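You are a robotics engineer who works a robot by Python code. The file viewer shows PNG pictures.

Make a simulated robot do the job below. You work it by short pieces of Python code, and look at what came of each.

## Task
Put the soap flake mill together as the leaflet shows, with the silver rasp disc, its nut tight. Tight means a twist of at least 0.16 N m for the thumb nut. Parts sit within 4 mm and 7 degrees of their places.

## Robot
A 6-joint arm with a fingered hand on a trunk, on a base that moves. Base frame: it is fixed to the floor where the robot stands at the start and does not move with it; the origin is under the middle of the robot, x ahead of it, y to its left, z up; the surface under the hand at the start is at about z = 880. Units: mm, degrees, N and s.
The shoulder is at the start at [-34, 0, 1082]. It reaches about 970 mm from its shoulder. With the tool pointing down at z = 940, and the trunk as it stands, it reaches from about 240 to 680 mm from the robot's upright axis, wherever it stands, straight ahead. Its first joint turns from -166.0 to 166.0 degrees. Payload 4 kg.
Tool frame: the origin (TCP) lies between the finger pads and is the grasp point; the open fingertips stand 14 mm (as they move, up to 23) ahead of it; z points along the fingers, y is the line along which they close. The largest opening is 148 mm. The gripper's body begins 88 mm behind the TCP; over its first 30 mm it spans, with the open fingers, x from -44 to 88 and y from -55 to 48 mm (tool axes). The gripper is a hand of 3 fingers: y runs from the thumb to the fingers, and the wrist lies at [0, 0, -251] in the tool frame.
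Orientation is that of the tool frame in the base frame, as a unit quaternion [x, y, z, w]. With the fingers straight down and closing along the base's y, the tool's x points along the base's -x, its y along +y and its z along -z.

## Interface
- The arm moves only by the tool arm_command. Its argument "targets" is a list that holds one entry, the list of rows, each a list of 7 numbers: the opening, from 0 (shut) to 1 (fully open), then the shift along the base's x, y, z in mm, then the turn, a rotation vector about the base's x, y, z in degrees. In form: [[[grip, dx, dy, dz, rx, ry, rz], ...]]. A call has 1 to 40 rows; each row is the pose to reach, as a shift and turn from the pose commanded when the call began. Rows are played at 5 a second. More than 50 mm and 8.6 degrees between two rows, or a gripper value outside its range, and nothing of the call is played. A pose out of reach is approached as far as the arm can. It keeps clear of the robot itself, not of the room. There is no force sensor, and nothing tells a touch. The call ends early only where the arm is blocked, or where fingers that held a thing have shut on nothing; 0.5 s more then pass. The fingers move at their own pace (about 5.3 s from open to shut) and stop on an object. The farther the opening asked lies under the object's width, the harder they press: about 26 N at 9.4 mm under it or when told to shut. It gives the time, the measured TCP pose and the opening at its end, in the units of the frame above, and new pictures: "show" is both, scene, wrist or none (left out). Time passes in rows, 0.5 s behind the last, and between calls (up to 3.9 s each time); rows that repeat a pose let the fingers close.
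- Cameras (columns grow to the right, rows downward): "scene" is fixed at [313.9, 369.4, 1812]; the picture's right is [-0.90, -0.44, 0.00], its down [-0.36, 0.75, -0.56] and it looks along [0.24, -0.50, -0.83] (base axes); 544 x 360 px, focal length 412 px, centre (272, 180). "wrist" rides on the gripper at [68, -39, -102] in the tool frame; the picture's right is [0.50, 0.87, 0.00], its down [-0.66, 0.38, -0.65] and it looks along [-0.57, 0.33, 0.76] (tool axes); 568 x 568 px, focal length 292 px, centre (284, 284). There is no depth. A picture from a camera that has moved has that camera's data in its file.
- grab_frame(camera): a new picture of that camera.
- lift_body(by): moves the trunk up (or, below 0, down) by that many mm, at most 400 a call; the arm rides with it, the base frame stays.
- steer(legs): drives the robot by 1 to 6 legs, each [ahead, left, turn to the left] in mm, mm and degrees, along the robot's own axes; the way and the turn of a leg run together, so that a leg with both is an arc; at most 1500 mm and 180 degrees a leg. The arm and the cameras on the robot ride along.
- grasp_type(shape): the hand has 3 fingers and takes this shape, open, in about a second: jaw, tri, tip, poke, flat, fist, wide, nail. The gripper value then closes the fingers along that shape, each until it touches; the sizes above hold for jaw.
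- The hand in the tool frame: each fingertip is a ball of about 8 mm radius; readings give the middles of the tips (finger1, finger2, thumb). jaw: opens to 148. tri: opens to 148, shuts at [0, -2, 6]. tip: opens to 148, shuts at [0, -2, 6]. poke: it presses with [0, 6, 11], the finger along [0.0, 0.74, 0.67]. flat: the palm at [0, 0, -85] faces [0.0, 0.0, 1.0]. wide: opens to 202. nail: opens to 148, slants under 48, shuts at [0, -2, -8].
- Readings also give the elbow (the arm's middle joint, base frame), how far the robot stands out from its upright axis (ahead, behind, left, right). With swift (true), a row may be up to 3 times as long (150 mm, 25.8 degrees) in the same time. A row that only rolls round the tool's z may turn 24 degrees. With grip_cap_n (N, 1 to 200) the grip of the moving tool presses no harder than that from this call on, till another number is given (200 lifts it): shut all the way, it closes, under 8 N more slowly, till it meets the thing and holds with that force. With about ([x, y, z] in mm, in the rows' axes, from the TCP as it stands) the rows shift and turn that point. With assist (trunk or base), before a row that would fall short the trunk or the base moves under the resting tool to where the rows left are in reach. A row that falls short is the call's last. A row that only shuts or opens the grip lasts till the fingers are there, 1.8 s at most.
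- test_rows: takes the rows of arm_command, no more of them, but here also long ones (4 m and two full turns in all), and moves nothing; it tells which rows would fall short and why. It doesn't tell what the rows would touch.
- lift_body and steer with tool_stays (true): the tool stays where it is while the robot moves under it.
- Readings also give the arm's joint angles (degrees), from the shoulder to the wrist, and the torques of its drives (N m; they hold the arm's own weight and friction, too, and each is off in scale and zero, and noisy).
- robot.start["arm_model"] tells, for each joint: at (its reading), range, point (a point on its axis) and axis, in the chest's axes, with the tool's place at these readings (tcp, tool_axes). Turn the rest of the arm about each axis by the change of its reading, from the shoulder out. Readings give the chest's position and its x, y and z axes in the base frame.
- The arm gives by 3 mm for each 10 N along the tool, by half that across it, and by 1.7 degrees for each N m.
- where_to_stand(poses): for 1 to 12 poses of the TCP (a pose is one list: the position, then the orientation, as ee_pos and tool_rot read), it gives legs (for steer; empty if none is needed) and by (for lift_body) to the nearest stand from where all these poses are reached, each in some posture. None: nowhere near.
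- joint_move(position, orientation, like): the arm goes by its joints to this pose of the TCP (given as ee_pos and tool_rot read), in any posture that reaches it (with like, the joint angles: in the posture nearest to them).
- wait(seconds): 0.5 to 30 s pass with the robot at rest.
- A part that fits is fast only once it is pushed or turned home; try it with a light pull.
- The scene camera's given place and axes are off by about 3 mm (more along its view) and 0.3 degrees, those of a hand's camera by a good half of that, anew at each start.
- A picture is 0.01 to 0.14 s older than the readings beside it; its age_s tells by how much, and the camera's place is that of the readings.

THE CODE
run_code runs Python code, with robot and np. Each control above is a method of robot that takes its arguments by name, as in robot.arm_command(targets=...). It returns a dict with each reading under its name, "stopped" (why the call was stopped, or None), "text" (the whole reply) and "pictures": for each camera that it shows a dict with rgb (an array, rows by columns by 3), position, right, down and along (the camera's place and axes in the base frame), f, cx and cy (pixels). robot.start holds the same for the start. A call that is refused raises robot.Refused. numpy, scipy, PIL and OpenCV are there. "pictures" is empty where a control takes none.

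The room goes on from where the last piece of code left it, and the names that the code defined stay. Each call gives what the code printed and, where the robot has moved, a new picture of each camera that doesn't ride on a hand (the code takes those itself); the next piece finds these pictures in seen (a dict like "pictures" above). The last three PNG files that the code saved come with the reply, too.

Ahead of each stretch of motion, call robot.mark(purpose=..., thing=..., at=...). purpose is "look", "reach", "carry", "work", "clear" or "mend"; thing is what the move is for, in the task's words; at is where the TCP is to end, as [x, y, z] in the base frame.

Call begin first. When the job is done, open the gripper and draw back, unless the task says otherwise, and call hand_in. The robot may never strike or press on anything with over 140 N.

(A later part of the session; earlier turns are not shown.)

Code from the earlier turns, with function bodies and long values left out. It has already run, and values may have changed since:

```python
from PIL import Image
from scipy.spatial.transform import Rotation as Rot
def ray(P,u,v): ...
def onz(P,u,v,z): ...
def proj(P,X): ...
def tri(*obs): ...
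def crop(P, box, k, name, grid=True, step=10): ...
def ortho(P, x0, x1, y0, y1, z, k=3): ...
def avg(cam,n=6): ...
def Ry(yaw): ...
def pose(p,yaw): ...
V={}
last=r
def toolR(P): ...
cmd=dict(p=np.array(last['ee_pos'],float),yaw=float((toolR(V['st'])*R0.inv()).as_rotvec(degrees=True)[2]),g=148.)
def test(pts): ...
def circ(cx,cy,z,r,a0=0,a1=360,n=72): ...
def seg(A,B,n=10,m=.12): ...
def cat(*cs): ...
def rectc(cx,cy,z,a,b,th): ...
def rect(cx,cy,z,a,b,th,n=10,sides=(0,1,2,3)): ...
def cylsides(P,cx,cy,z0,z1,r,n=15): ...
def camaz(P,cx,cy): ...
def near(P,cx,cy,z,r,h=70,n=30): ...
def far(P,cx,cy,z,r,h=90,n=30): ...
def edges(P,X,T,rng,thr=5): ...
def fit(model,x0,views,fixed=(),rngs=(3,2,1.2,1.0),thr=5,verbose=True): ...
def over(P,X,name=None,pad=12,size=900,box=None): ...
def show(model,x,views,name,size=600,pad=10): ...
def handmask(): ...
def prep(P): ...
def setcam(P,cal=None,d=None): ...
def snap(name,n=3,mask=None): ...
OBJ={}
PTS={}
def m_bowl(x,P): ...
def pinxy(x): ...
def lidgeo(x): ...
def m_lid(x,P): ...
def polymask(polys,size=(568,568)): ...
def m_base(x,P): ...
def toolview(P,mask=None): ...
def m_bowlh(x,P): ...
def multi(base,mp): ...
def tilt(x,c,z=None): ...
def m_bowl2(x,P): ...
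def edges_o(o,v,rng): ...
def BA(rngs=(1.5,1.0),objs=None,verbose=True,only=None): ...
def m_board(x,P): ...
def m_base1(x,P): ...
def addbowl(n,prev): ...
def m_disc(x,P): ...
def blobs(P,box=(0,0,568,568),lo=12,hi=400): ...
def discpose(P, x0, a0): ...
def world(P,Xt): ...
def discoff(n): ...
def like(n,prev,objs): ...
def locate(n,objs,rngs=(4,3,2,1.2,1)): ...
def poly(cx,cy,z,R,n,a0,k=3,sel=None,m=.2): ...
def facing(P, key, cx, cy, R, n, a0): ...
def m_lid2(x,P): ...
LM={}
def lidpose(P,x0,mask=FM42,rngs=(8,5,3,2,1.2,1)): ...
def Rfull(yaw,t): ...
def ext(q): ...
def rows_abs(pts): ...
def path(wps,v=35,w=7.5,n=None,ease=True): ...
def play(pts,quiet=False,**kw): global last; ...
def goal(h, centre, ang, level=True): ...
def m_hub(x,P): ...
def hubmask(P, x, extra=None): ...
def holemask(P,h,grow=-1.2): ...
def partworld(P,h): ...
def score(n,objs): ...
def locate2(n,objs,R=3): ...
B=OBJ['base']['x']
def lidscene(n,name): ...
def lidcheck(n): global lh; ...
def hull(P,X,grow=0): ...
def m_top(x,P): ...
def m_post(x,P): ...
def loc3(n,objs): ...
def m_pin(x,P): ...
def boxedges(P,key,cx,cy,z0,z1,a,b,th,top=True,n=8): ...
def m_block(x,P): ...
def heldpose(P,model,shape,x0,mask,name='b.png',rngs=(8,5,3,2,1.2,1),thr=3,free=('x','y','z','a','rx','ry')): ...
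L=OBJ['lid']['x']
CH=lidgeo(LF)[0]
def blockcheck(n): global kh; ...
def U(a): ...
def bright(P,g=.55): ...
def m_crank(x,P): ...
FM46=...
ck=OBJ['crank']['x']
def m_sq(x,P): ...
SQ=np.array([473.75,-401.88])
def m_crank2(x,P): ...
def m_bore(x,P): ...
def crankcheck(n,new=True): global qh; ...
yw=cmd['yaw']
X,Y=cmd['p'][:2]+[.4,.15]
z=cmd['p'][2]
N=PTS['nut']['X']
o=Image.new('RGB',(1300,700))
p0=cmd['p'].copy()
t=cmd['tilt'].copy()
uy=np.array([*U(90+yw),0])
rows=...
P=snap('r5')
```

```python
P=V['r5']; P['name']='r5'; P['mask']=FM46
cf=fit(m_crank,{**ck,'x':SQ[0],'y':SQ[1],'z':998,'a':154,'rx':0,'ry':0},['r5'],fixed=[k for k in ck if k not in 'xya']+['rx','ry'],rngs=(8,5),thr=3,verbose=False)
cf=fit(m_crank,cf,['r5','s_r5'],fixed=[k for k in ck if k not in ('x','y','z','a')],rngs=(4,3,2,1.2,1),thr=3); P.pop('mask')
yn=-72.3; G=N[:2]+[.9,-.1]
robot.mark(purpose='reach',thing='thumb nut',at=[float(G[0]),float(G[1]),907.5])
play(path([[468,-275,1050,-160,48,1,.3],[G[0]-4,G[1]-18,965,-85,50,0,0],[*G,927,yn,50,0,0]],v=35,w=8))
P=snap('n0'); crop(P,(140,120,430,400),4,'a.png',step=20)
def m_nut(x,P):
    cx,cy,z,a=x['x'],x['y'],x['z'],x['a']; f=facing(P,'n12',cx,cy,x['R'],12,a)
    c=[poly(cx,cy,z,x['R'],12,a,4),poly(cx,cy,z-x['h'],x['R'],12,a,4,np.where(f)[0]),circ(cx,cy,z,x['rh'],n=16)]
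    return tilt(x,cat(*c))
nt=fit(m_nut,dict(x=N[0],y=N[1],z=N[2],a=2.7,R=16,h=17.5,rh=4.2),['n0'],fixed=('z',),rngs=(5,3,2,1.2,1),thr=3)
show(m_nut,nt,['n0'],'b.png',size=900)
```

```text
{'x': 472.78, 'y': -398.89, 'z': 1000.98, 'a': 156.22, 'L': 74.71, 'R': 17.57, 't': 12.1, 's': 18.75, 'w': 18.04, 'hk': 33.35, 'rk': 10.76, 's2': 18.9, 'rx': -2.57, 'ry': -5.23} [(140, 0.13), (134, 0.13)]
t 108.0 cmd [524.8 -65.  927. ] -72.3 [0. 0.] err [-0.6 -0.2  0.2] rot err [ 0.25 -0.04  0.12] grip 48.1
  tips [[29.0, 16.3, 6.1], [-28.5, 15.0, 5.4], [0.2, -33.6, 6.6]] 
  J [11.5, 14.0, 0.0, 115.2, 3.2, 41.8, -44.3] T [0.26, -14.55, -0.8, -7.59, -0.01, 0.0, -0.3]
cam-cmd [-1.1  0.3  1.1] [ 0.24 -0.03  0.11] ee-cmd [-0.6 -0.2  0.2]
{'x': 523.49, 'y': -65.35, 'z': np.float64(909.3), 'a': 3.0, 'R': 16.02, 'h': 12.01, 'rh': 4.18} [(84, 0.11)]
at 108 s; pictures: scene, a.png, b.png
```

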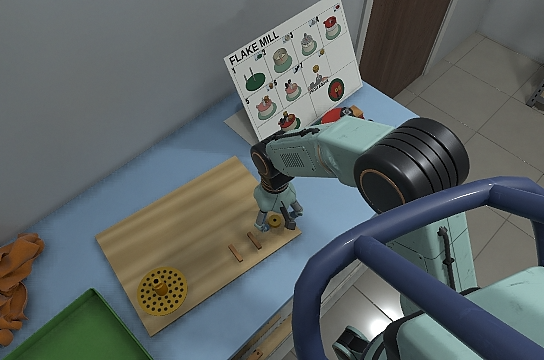

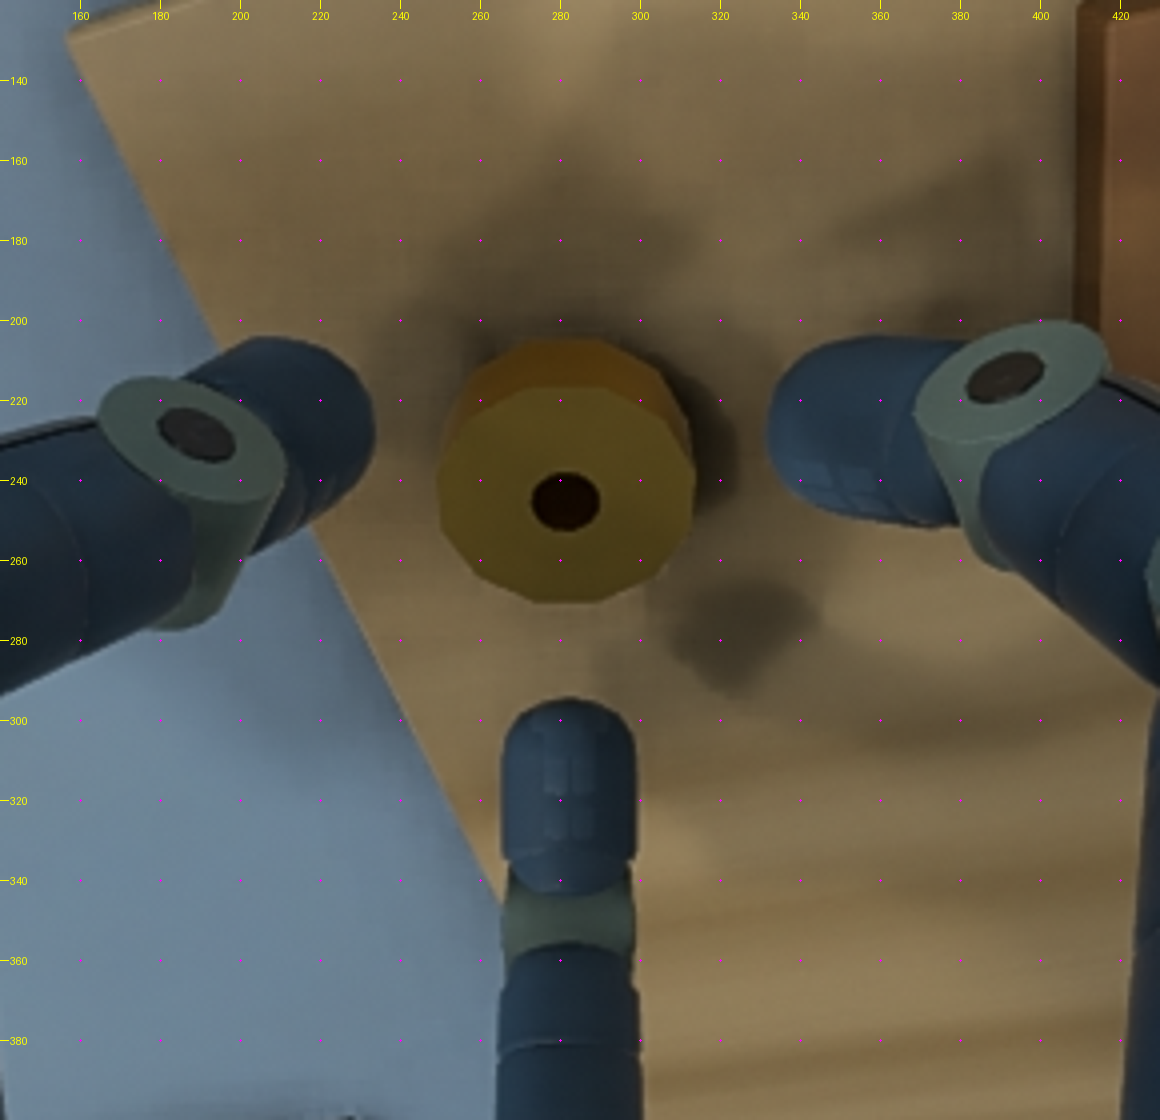

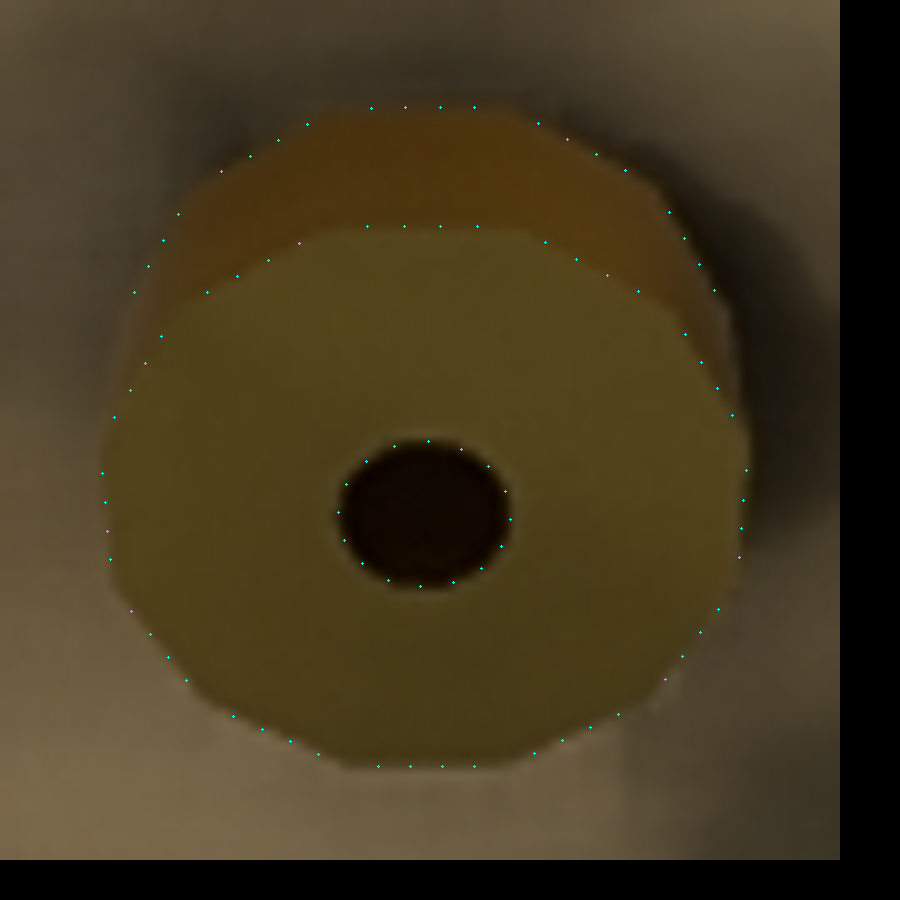

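```python
X,Y=nt['x']+1.3,nt['y']+.3
play([[X,Y,924,yn,49],[X,Y,917,yn,46],[X,Y,911,yn,43],[X,Y,908,yn,39],[X,Y,907.5,yn,36],[X,Y,907.5,yn,18],[X,Y,907.5,yn,18]],grip_cap_n=14)
P=snap('n1'); crop(P,(140,120,430,400),4,'a.png',step=20)
FM34=polymask([[(0,230),(185,225),(230,214),(250,220),(259,236),(252,256),(212,293),(150,310),(152,460),(0,500)],[(568,230),(390,208),(320,214),(303,236),(312,262),(330,272),(405,300),(405,460),(568,500)],[(262,300),(304,300),(310,470),(255,470)],[(0,460),(568,460),(568,568),(0,568)]])
nh=heldpose(P,m_nut,nt,dict(x=0,y=-1,z=2,a=75.3),FM34)
P=V['r5']; LM['r5']='f'; OBJ['lid']['masks']['r5']=FM46|polymask([[(285,80),(370,95),(415,150),(365,210),(300,200),(285,215),(250,195)]])
OBJ['base']['masks']['r5']=~polymask([[(410,0),(440,0),(440,130),(420,130),(428,70)],[(195,70),(207,70),(213,135),(228,170),(195,170)]])
loc3('r5',['post','lid','base']); P['mask']=FM46
cf=fit(m_crank,{**cf,'x':SQ[0],'y':SQ[1],'z':999},['r5'],fixed=[k for k in ck if k not in ('x','y','z','a')],rngs=(4,3,2,1.2,1),thr=3); P.pop('mask')
over(bright(P,.8),np.vstack([m_crank(cf,P)[0],m_post(B,P)[0],OBJ['lid']['m'](L,P)[0]]),'c.png',size=1100)
```

```text
t 110.5 cmd [524.8 -65.1 907.5] -72.3 [0. 0.] err [-0.5 -0.2 -0.3] rot err [ 0.35 -0.11 -0.04] grip 26.3
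  tips [[17.7, 10.3, 4.2], [-17.4, 10.6, 4.3], [-0.3, -19.3, 6.3]] 
  J [11.5, 16.1, 0.0, 115.9, 3.4, 38.9, -44.5] T [0.05, -14.49, -0.71, -8.17, -0.08, 0.08, -0.3]
cam-cmd [-0.2 -0.   0.9] [ 0.1  -0.12 -0.09] ee-cmd [-0.5 -0.2 -0.3]
held {'x': -0.39, 'y': -0.15, 'z': 2.81, 'a': 75.85, 'rx': 0.77, 'ry': 0.15} 67 0.12
r5 d [ 0.09 -1.86 -1.38 -0.01  0.   -0.  ] tcp-cmd [-1.31 -0.75  1.1 ] n 101 med 0.23
{'x': 472.87, 'y': -400.75, 'z': 999.59, 'a': 156.23, 'L': 74.71, 'R': 17.57, 't': 12.1, 's': 18.75, 'w': 18.04, 'hk': 33.35, 'rk': 10.76, 's2': 18.9, 'rx': -2.62, 'ry': -5.13} [(140, 0.13)]
at 111 s; pictures: scene, a.png, b.png, c.png
```

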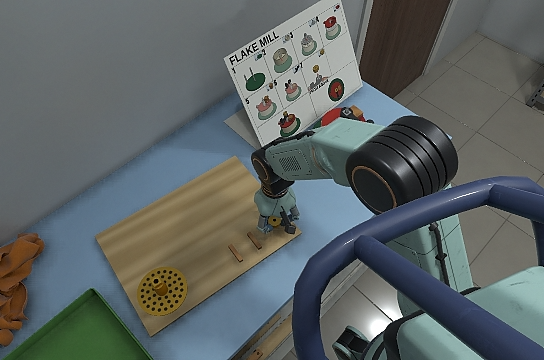

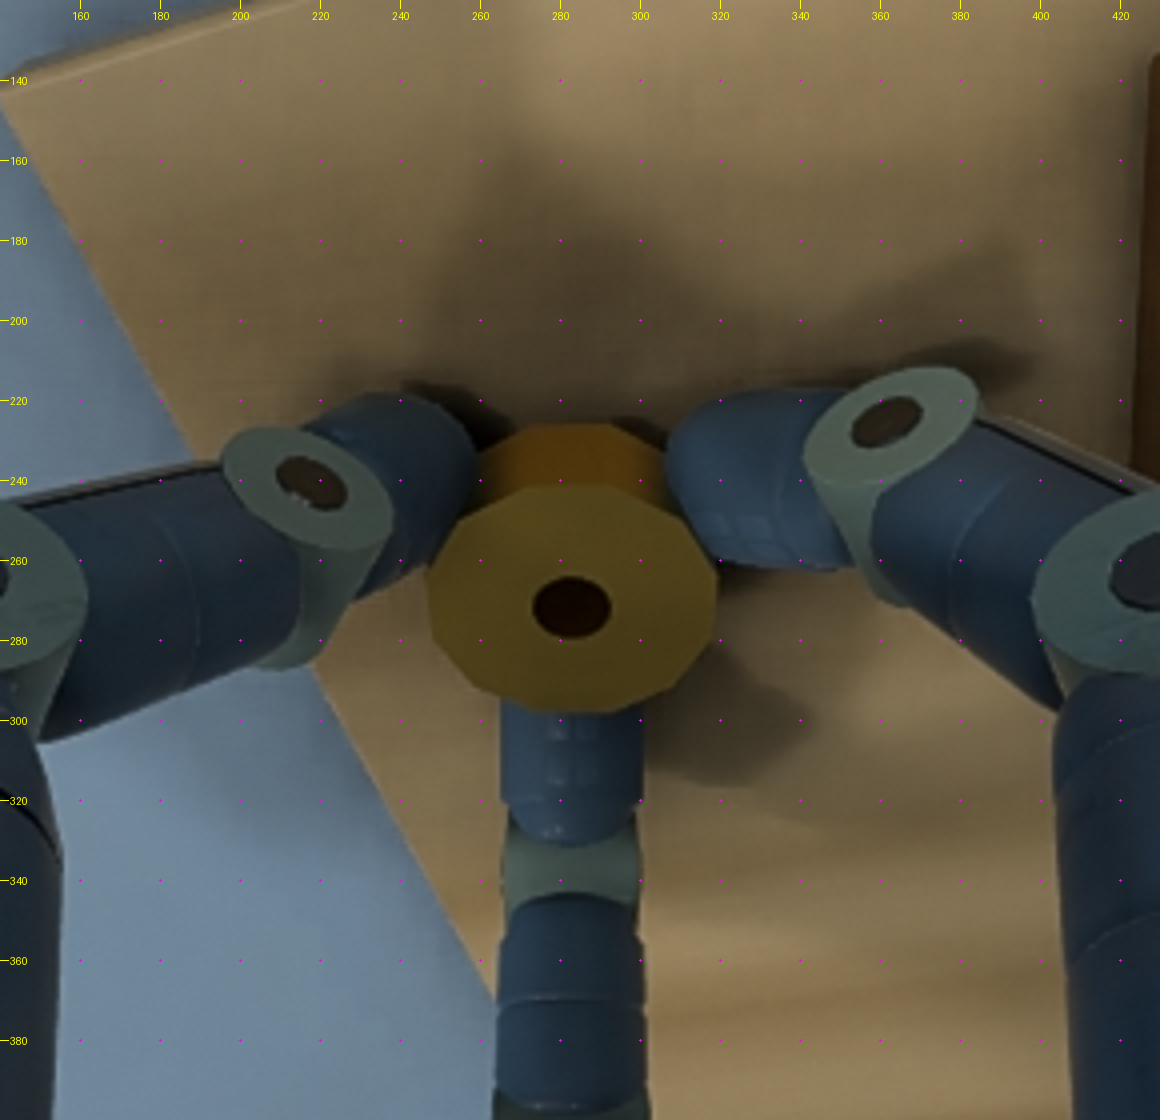

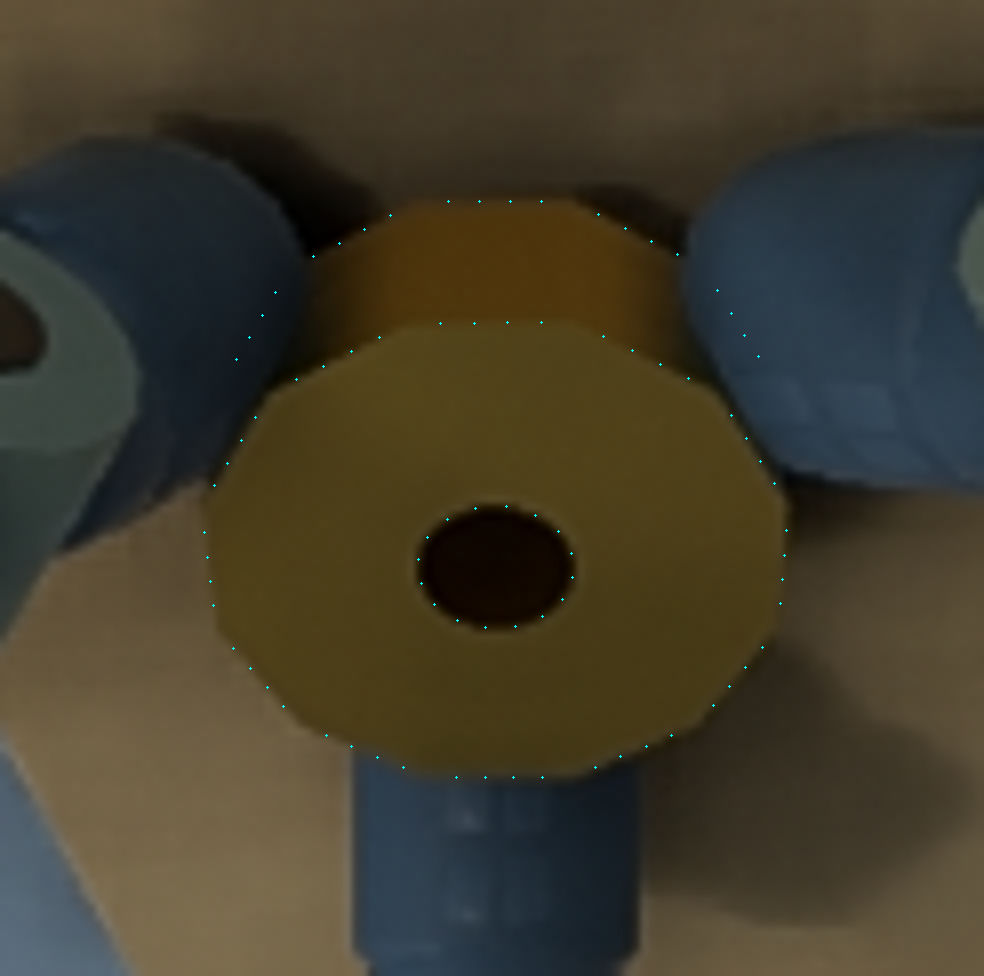

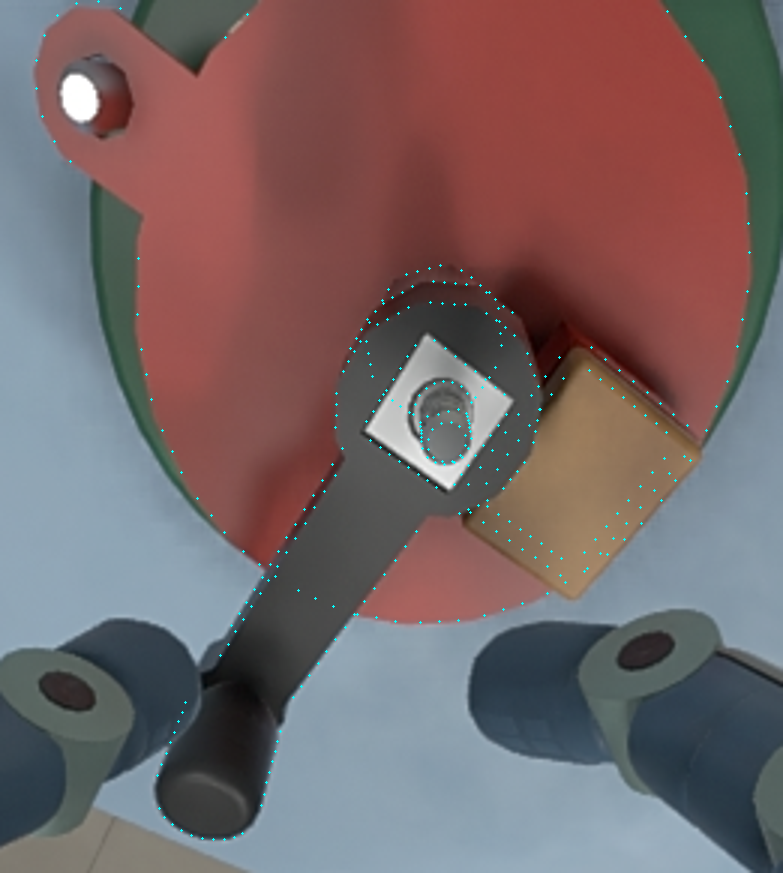

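```python
YS=18.; PC=np.array([B['x'],B['y']])
G=PC-Rot.from_euler('z',YS,degrees=True).apply([nh['x'],nh['y'],0])[:2]-[-.5,.6]
robot.mark(purpose='carry',thing='thumb nut',at=[float(G[0]),float(G[1]),1024])
X,Y=cmd['p'][:2]
play(path([[X,Y-1,935,yn,18],[505,-200,1020,-35,18],[G[0]+2,G[1]+12,1052,YS-1,18],[*G,1034.5,YS,18]],v=32,w=7.5))
P=snap('n2'); crop(bright(P,.8),(100,0,480,400),3,'a.png',step=20)
nh=heldpose(P,m_nut,nt,nh,FM34)
o=Image.new('RGB',(1400,800)); o.paste(crop(V['s_n2'],(255,200,295,240),15,None,grid=False),(0,0)); o.paste(crop(V['s_n2'],(315,75,385,145),11,None,grid=False),(620,0)); o.save('c.png')
```

```text
t 114.8 cmd [ 474.5 -402.2 1034.5] 18.0 [0. 0.] err [-0.9  0.8  0.5] rot err [-0.17  0.32  0.06] grip 26.3
  tips [[17.7, 10.3, 4.2], [-18.7, 11.2, 6.1], [-0.3, -19.3, 6.3]] 
  J [45.2, 35.3, 0.0, 62.3, 6.6, 75.8, -167.4] T [1.47, -21.98, -0.92, -10.34, -0.11, -0.09, -0.23]
cam-cmd [-0.6  0.   0.7] [-0.14  0.11  0.18] ee-cmd [-0.9  0.8  0.5]
held {'x': 0.09, 'y': -0.03, 'z': 2.39, 'a': 75.82, 'rx': 0.89, 'ry': 0.3} 67 0.12
at 115 s; pictures: scene, a.png, b.png, c.png
```

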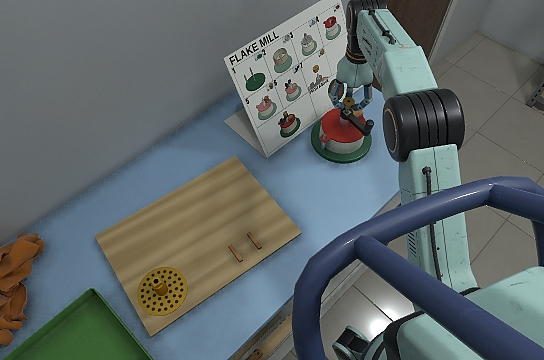

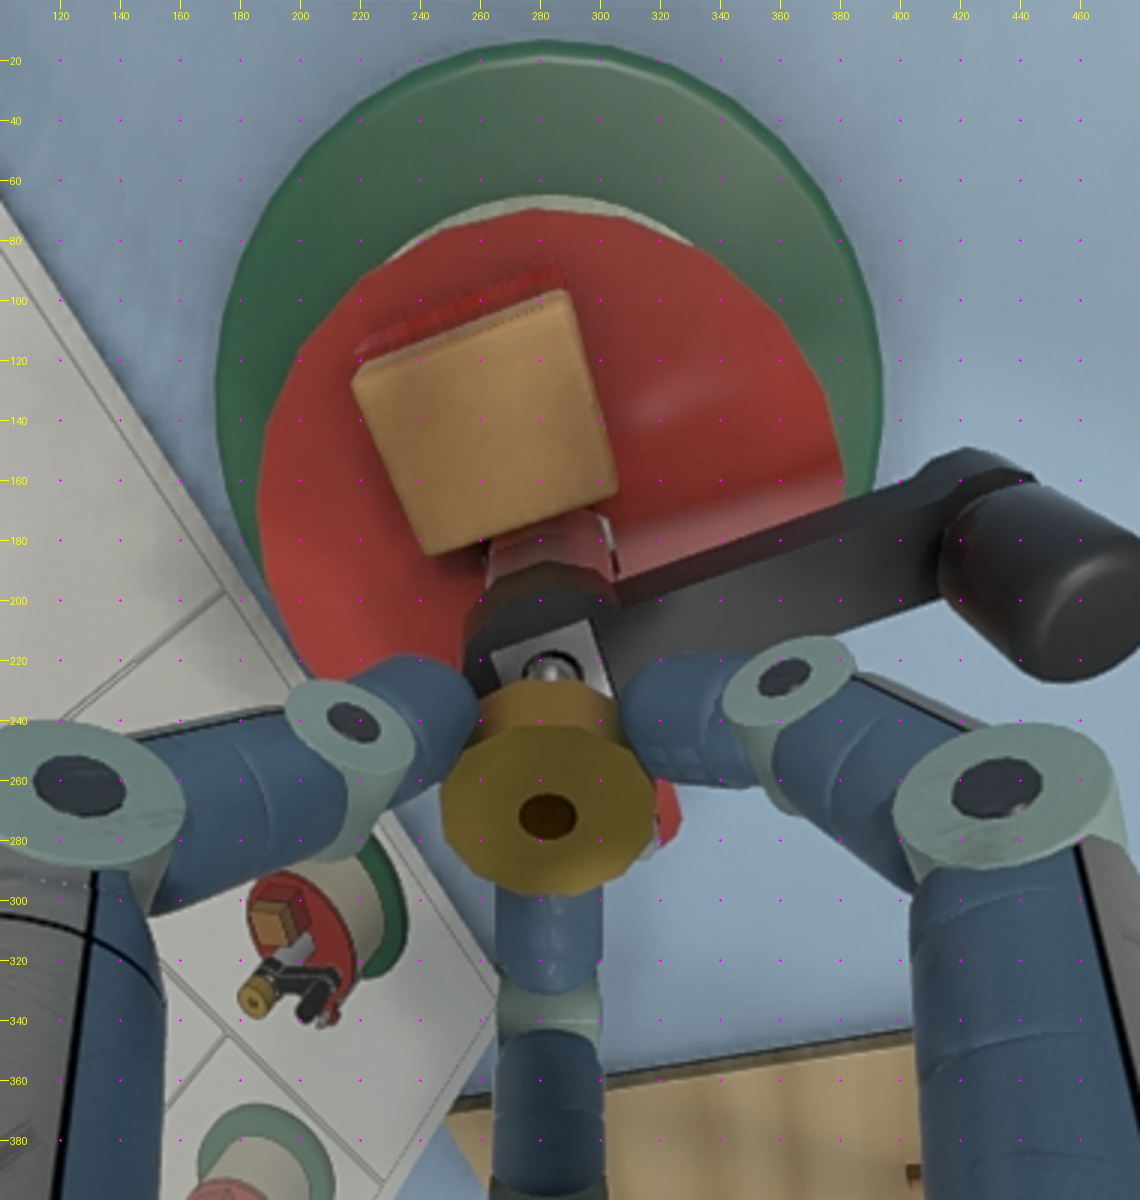

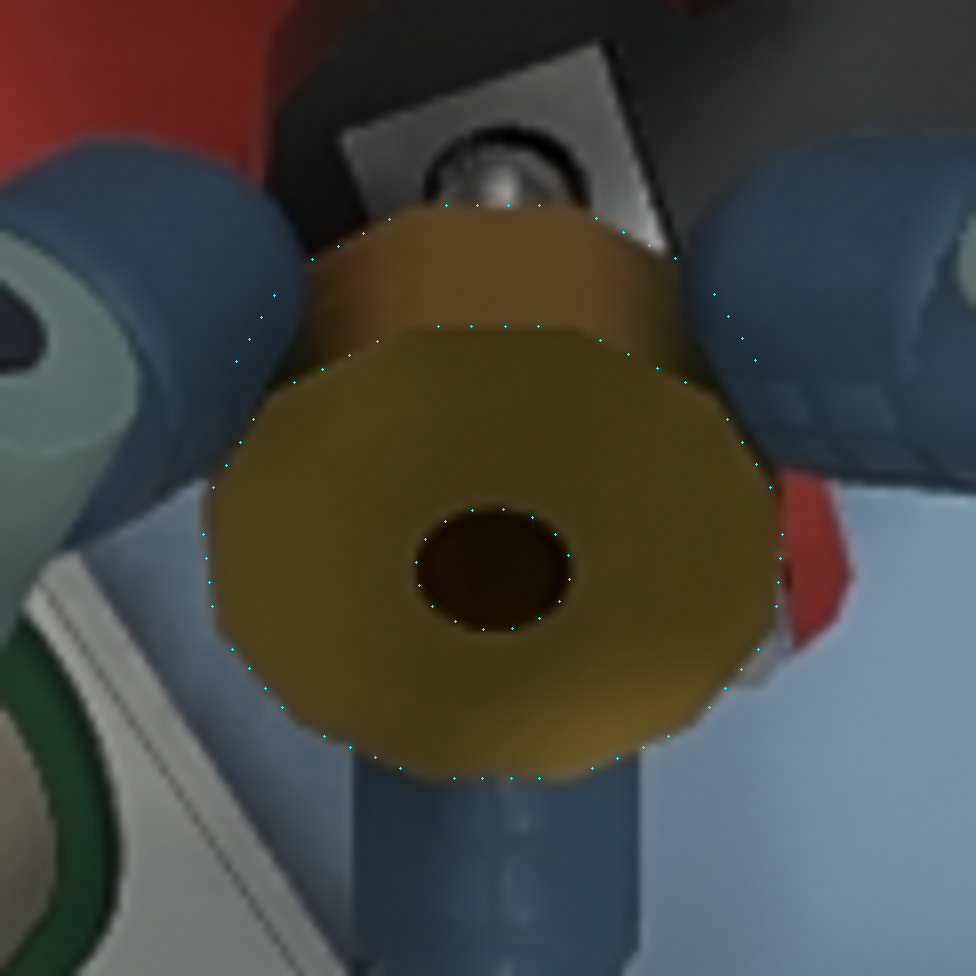

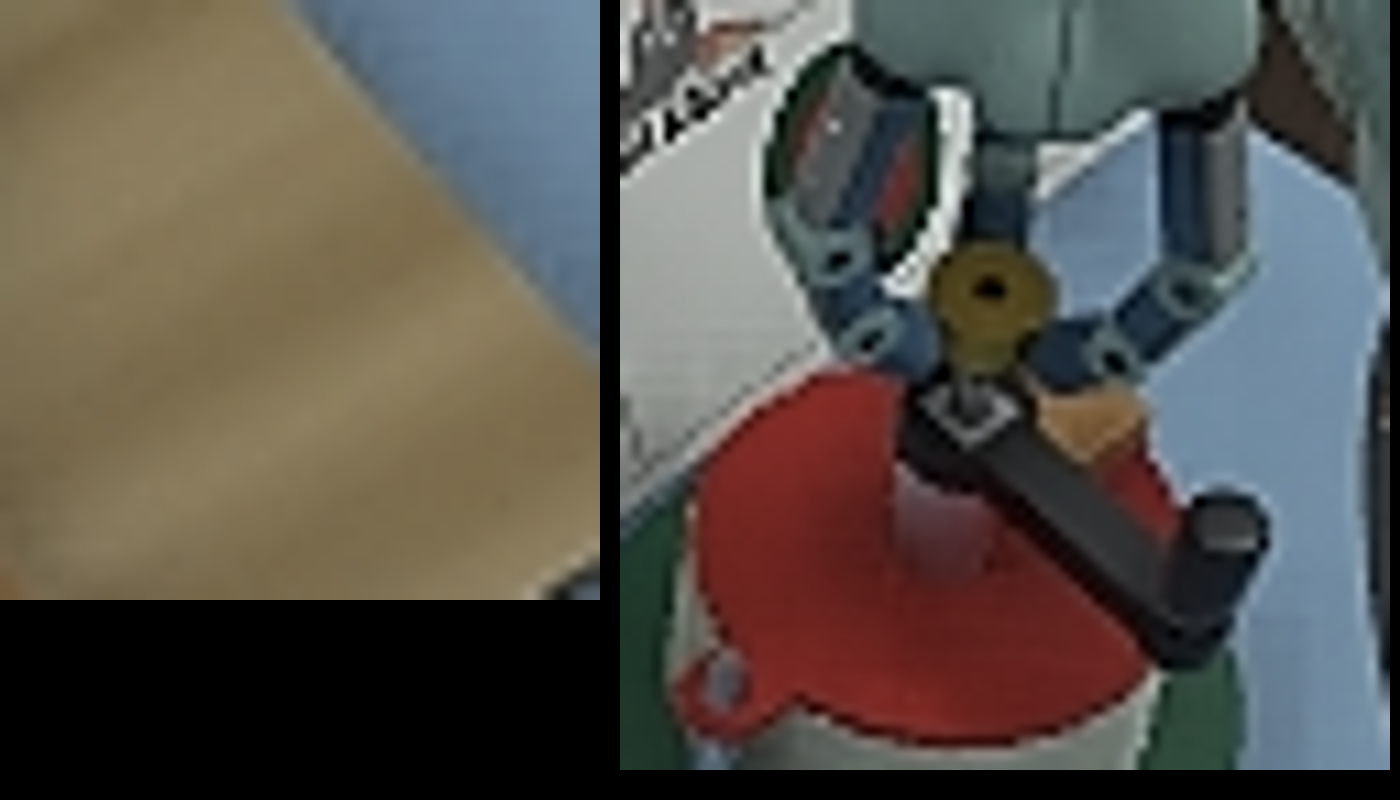

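```python
def crankpts(x):
    K=np.array([x['x'],x['y']])+U(x['a'])*x['L']; M=np.array([x['x'],x['y']])+U(x['a'])*45
    parts=[np.vstack([circ(x['x'],x['y'],x['z']+z,18,n=24)[0] for z in (0,-12)]),np.vstack([rectc(*M,x['z']+z,90,19,x['a']) for z in (0,-12)]),np.vstack([circ(*K,x['z']+z,12.5,n=24)[0] for z in (34,-12)])]
    return [tilt(x,(p,p))[0] for p in parts]
def millmasks(n,fm):
    P=V[n]; P['name']=n; cm=np.any([hull(P,p,4) for p in crankpts(cf)],0)
    km=hull(P,np.vstack([rectc(*CH,z,36,41,-113.5) for z in (948,979)]),3); hm=hull(P,np.vstack([circ(B['x'],B['y'],z,17,n=24)[0] for z in (944,1040)]),3)
    lm=hull(P,np.vstack([circ(B['x'],B['y'],z,64,n=48)[0] for z in (895,948)]),4)|hull(P,np.vstack([circ(*pinxy(B),z,15,n=24)[0] for z in (895,961)]),4)
    LM[n]='f'; OBJ['lid']['masks'][n]=fm|cm|km|hm; OBJ['base']['masks'][n]=fm|cm|km|hm|lm
def nutcheck(n,new=True,fm=None,img='b.png'):
    global nh
    fm=FM34 if fm is None else fm
    P=snap(n) if new else V[n]; millmasks(n,fm); locate2(n,['base','lid'])
    nh=heldpose(P,m_nut,nt,nh,fm,name=img); c,Rw=partworld(P,nh); bot=c+Rw.apply([0,0,-18])
    print('nut top',c.round(2),'bottom',bot.round(2),'angles',Rw.as_euler('zxy',degrees=True).round(2),'off',(PC-bot[:2]).round(2)); return PC-bot[:2]
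off=nutcheck('n2',False)
P=V['n2']; locate2('n2',['base']); 
P['mask']=FM34|polymask([[(245,224),(322,224),(322,300),(245,300)]])
cf2=fit(m_crank,cf,['n2'],fixed=[k for k in ck if k not in ('x','y','z','a')],rngs=(4,3,2,1.2,1),thr=3); P.pop('mask')
over(bright(P,.8),np.vstack([m_crank(cf2,P)[0],m_base(B,P)[0],OBJ['lid']['m'](L,P)[0]]),'c.png',size=1300)
```

```text
n2 d [ 0.2  -0.12 -0.16 -0.    0.    0.  ] tcp-cmd [-0.53  0.29  0.42] n 95 med 0.12
held {'x': 0.07, 'y': -0.04, 'z': 2.42, 'a': 75.78, 'rx': 0.86, 'ry': 0.33} 67 0.12
nut top [ 474.07 -401.89 1037.34] bottom [ 473.82 -401.72 1019.34] angles [93.9   0.56  0.8 ] off [-0.14 -0.12]
n2 d [ 0.19 -0.12 -0.04 -0.   -0.    0.  ] tcp-cmd [-0.53  0.29  0.54] n 57 med 0.12
{'x': 472.72, 'y': -400.88, 'z': 999.06, 'a': 156.32, 'L': 74.71, 'R': 17.57, 't': 12.1, 's': 18.75, 'w': 18.04, 'hk': 33.35, 'rk': 10.76, 's2': 18.9, 'rx': -1.49, 'ry': -5.18} [(91, 0.12)]
at 115 s; pictures: b.png, c.png
```

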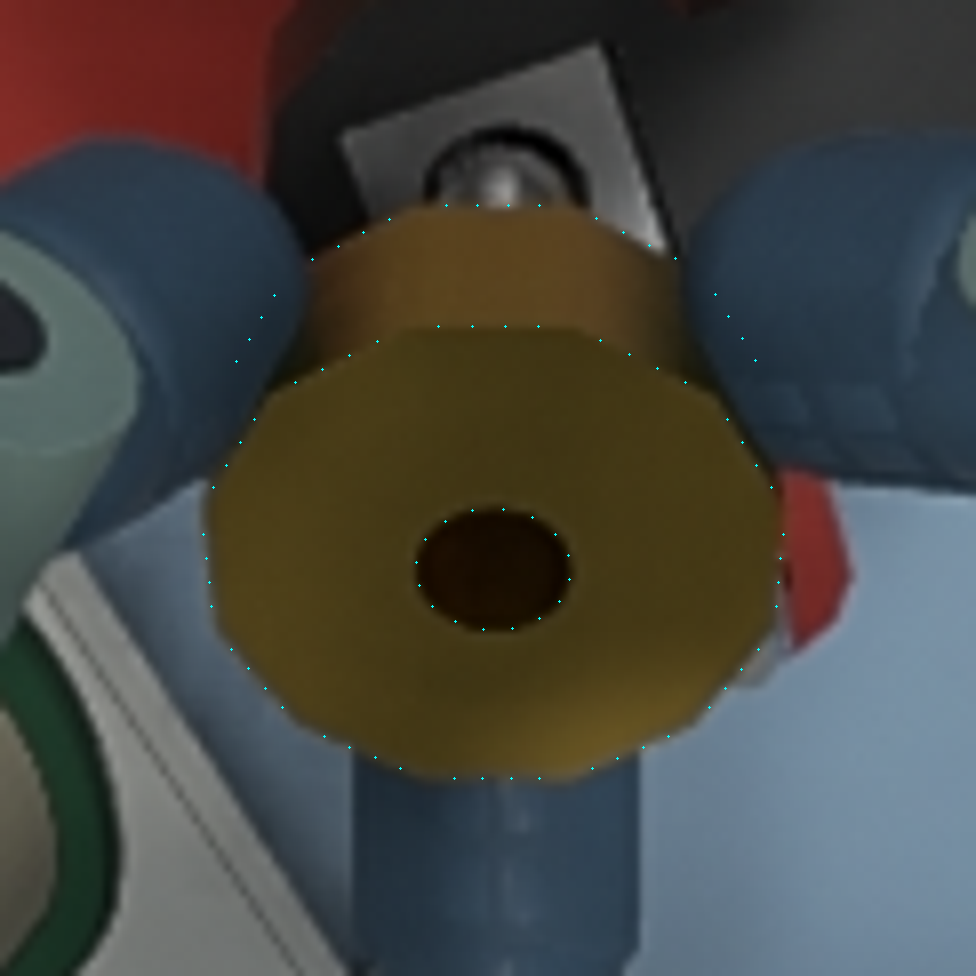

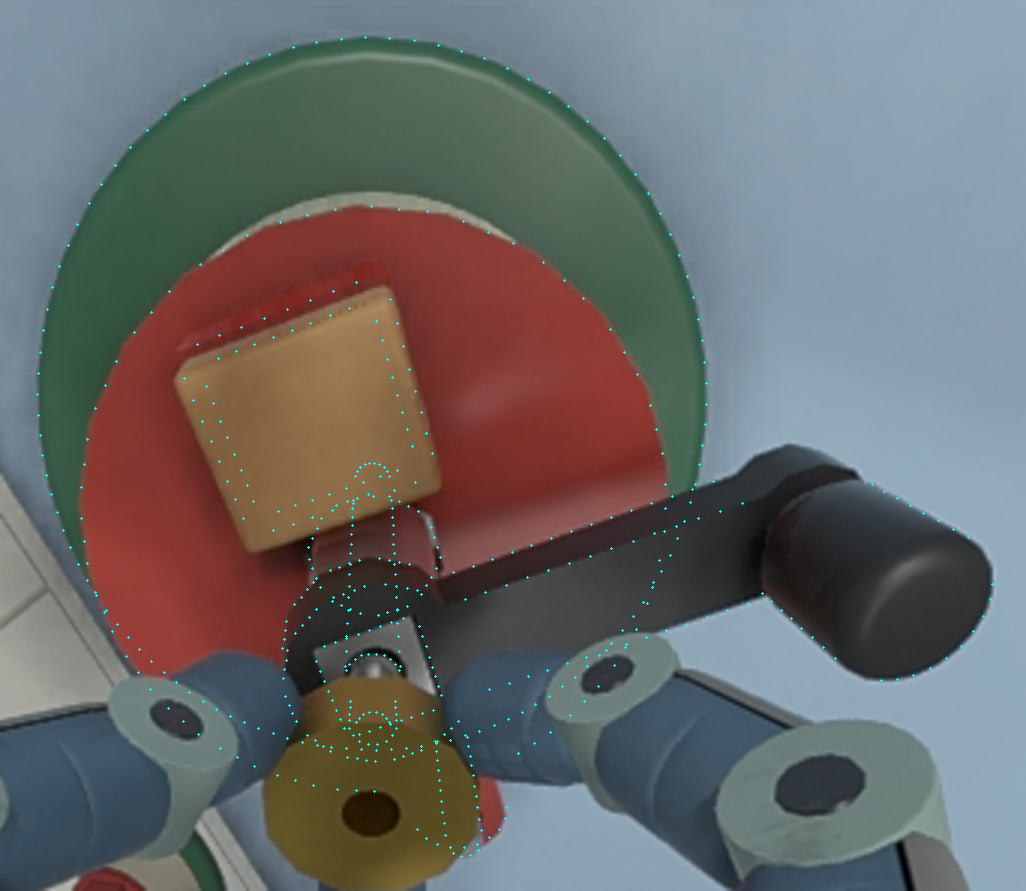

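```python
X,Y=cmd['p'][:2]+[-.2,-.05]
play([[X,Y,z,YS,18] for z in (1033.5,1032,1030.3,1028.8,1027.5,1026.5)])
off=nutcheck('n3')
```

```text
t 116.2 cmd [ 474.3 -402.2 1026.5] 18.0 [0. 0.] err [-0.4 -1.7 -0.6] rot err [-0.18  0.43  0.06] grip 26.3
  tips [[17.7, 10.3, 4.2], [-18.3, 9.6, 6.0], [-0.3, -19.3, 6.3]] 
  J [45.1, 35.6, 0.0, 63.1, 6.6, 74.7, -167.4] T [1.57, -21.34, -0.77, -11.21, -0.1, -0.04, -0.27]
cam-cmd [-0.3 -0.6  1. ] [-0.15  0.04  0.15] ee-cmd [-0.4 -1.7 -0.6]
n3 d [-0.03  1.3   0.36  0.    0.01  0.  ] tcp-cmd [-0.38  0.18  0.56] n 96 med 0.13
held {'x': 0.04, 'y': -0.23, 'z': 2.66, 'a': 75.31, 'rx': 0.8, 'ry': 0.34} 67 0.12
nut top [ 474.04 -402.24 1029.72] bottom [ 473.79 -402.09 1011.73] angles [93.41  0.49  0.81] off [-0.11  0.25]
at 116 s; pictures: scene, b.png
```

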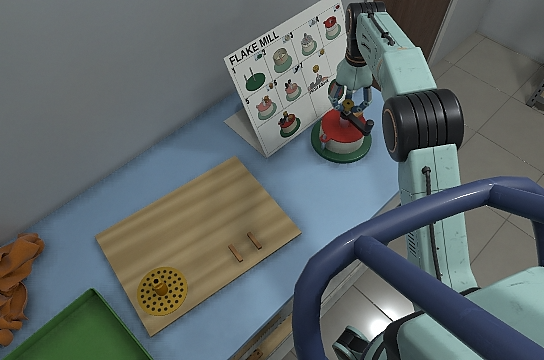

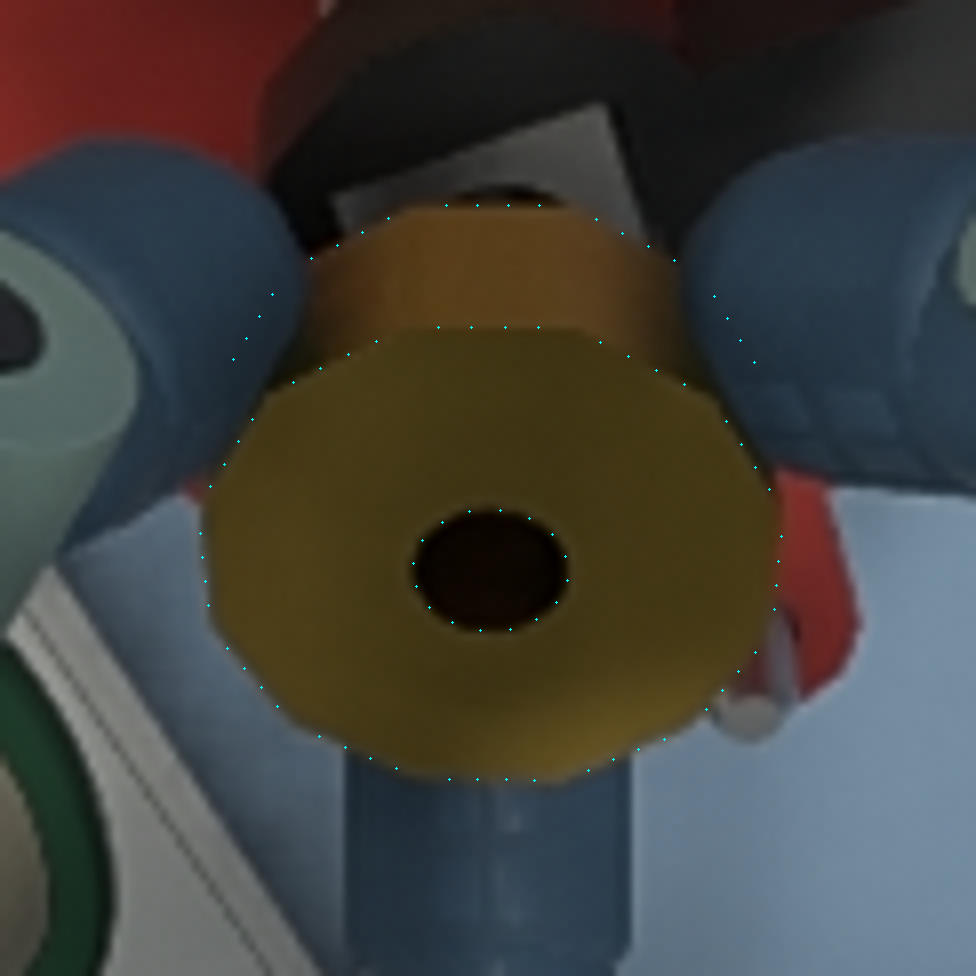

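```python
play([[X,Y,z,YS,18] for z in (1025.5,1024,1022.5)])
off=nutcheck('n4')
```

```text
t 117.3 cmd [ 474.3 -402.2 1022.5] 18.0 [0. 0.] err [-0.9 -1.8  0. ] rot err [-0.28  0.3   0.06] grip 26.3
  tips [[17.7, 10.3, 4.2], [-18.3, 9.6, 6.0], [-0.3, -19.3, 6.3]] 
  J [45.0, 35.7, 0.0, 63.6, 6.6, 74.0, -167.4] T [1.29, -21.16, -0.85, -10.44, -0.02, -0.15, -0.31]
cam-cmd [ 0.2  2.3 -0.3] [-0.07  0.09  0.08] ee-cmd [-0.9 -1.8  0. ]
n4 d [ 0.52 -0.16 -0.05 -0.01  0.    0.  ] tcp-cmd [ 0.17  0.11 -0.18] n 96 med 0.14
held {'x': -0.07, 'y': -0.24, 'z': 2.82, 'a': 75.18, 'rx': 1.13, 'ry': 0.54} 67 0.12
nut top [ 474.49 -402.35 1025.15] bottom [ 474.15 -402.12 1007.15] angles [93.26  0.73  1.07] off [-0.47  0.28]
at 117 s; pictures: scene, b.png
```

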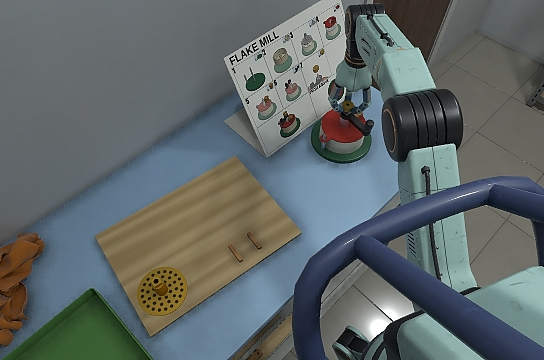

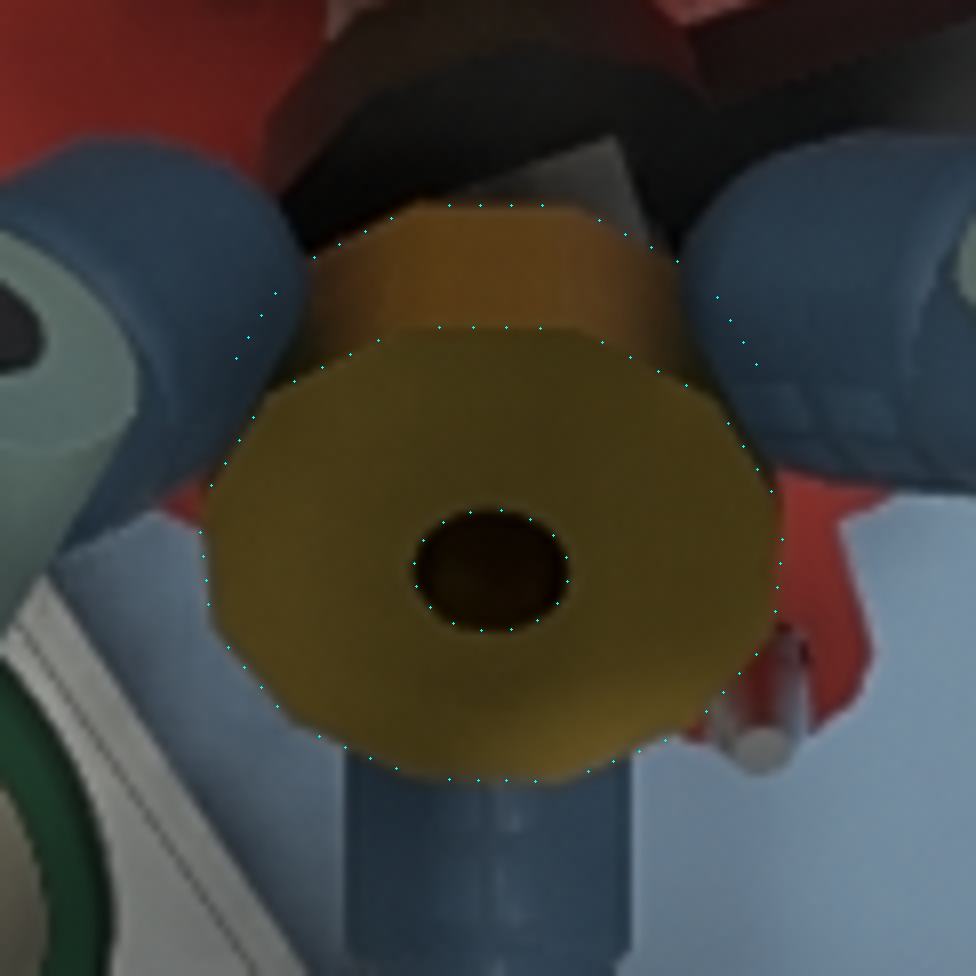

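```python
X,Y=X-.3,Y+.25
play([[X,Y,z,YS,18] for z in (1021.5,1020,1018.2)])
off=nutcheck('n5')
```

```text
t 118.0 cmd [ 474.  -402.  1018.2] 18.0 [0. 0.] err [-1.3  0.5  1.3] rot err [-0.28  0.3   0.06] grip 26.3
  tips [[17.7, 10.3, 4.2], [-18.3, 9.6, 6.0], [-0.3, -19.3, 6.3]] 
  J [45.0, 35.7, 0.0, 64.0, 6.7, 73.5, -167.4] T [1.2, -19.63, -0.73, -9.69, 0.03, -0.22, -0.29]
cam-cmd [0.8 0.7 1.9] [-0.2   0.06  0.12] ee-cmd [-1.3  0.5  1.3]
n5 d [ 0.05 -0.39  0.01  0.    0.01 -0.  ] tcp-cmd [-0.19  0.18  1.64] n 94 med 0.13
held {'x': -0.2, 'y': -0.01, 'z': 2.83, 'a': 75.72, 'rx': 0.41, 'ry': 0.14} 67 0.12
nut top [ 473.64 -401.85 1022.67] bottom [ 473.5  -401.81 1004.67] angles [93.8   0.11  0.45] off [ 0.18 -0.03]
at 118 s; pictures: scene, b.png
```

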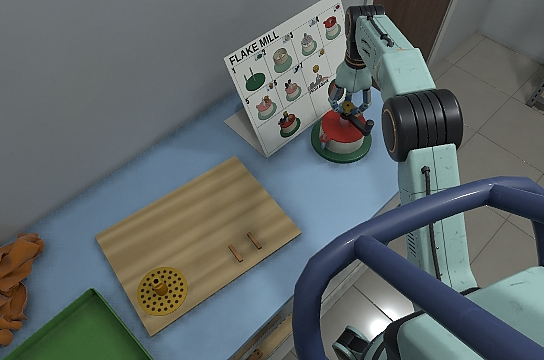

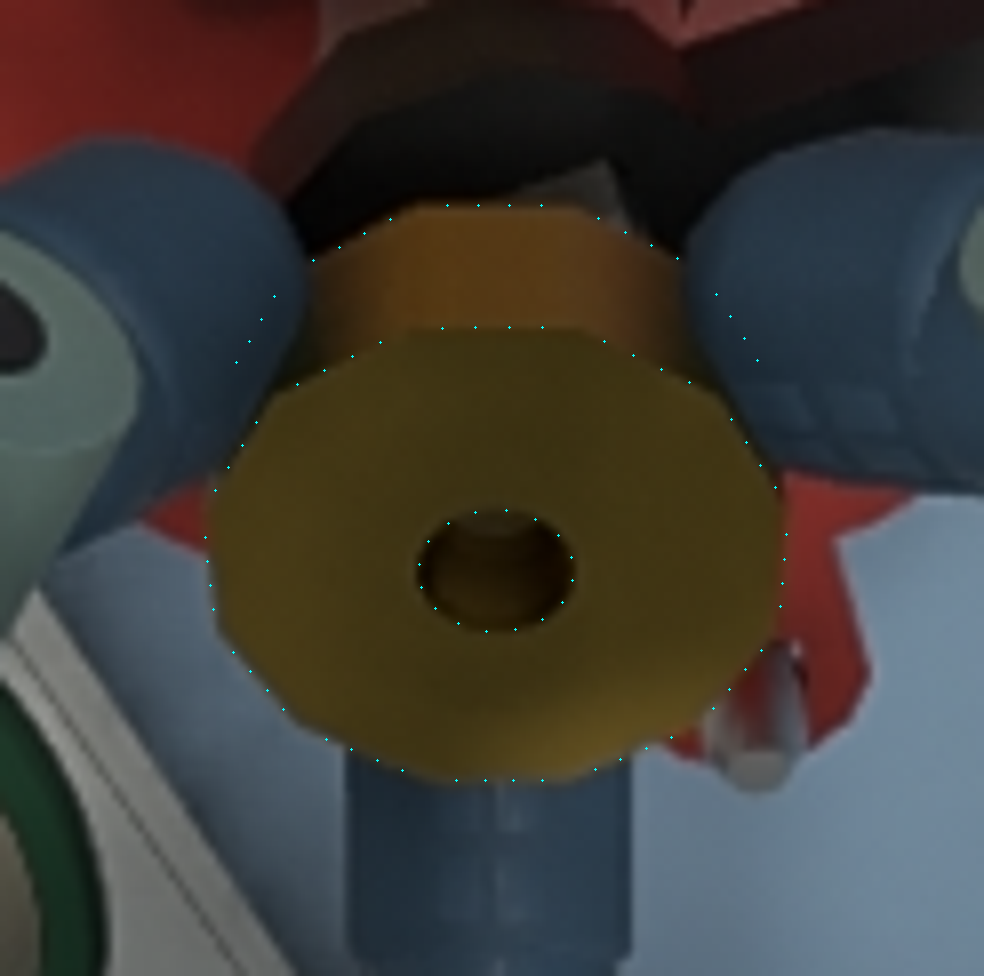

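```python
robot.mark(purpose='work',thing='thumb nut',at=[474,-402,1014])
def roll(dyaw,dz=0,g=None,w=22,g0=None):
    N=max(2,int(np.ceil(abs(dyaw)/w+1))); wt=np.ones(N); wt[0]=wt[-1]=.5; s=np.cumsum(wt)/wt.sum()
    return [[*cmd['p'][:2],cmd['p'][2]+dz*k,cmd['yaw']+dyaw*k,cmd['g'] if g is None else g] for k in s]
try: play(roll(-180,-.6))
except robot.Refused as e:
    print('refused',e); play(roll(-180))
print(last['text'])
off=nutcheck('n6'); crop(bright(V['n6'],.8),(100,0,480,400),3,'a.png',step=20)
```

```text
t 120.4 cmd [ 474.  -402.  1017.6] -162.0 [0. 0.] err [-1.   0.2  1.6] rot err [-0.15  0.21  0.06] grip 26.3
  tips [[17.7, 10.3, 4.2], [-18.3, 9.6, 6.0], [-0.3, -19.3, 6.3]] 
  J [45.0, 35.8, 0.0, 64.0, 6.7, 73.7, 12.6] T [0.96, -18.57, -0.75, -8.89, -0.03, 0.13, -0.27]
time_s: 120.4
ee_pos: [473.0, -401.8, 1019.2]
tool_rot: [0.988, 0.157, -0.002, 0.001]
grip_width: 26.3
shape: jaw
fingertips: [[17.7, 10.3, 4.2], [-18.3, 9.6, 6.0], [-0.3, -19.3, 6.3]]
joint angles: [45.0, 35.8, 0.0, 64.0, 6.7, 73.7, 12.6]
joint torques: [0.96, -18.57, -0.75, -8.89, -0.03, 0.13, -0.27]
elbow: [299.7, -107.7, 1330.9]
joints allow a turn about the tool's z of: [160.0, -180.0]
trunk travel left (down, up): [-234.0, 83.0]
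robot x, y, heading: [155.1, 104.7, -12.7]
stands out: [487.0, 299.0, 362.0, 482.0]
chest position: [90.6, 118.1, 1086.9]
chest axes: [[0.9618, -0.2192, -0.1638], [0.2222, 0.975, -0.0001], [0.1597, -0.0363, 0.9865]]
cam-cmd [-0.9  0.4  1.1] [-0.23  0.32  0.13] ee-cmd [-1.   0.2  1.6]
n6 d [ 0.9   0.08 -0.07  0.01  0.    0.  ] tcp-cmd [-0.05  0.35  1.29] n 84 med 0.21
held {'x': -0.44, 'y': -0.17, 'z': 3.64, 'a': 75.21, 'rx': -0.53, 'ry': 0.39} 69 0.12
nut top [ 474.34 -401.31 1022.53] bottom [ 474.32 -401.17 1004.53] angles [-86.7    0.44   0.06] off [-0.64 -0.67]
at 120 s; pictures: scene, b.png, a.png
```

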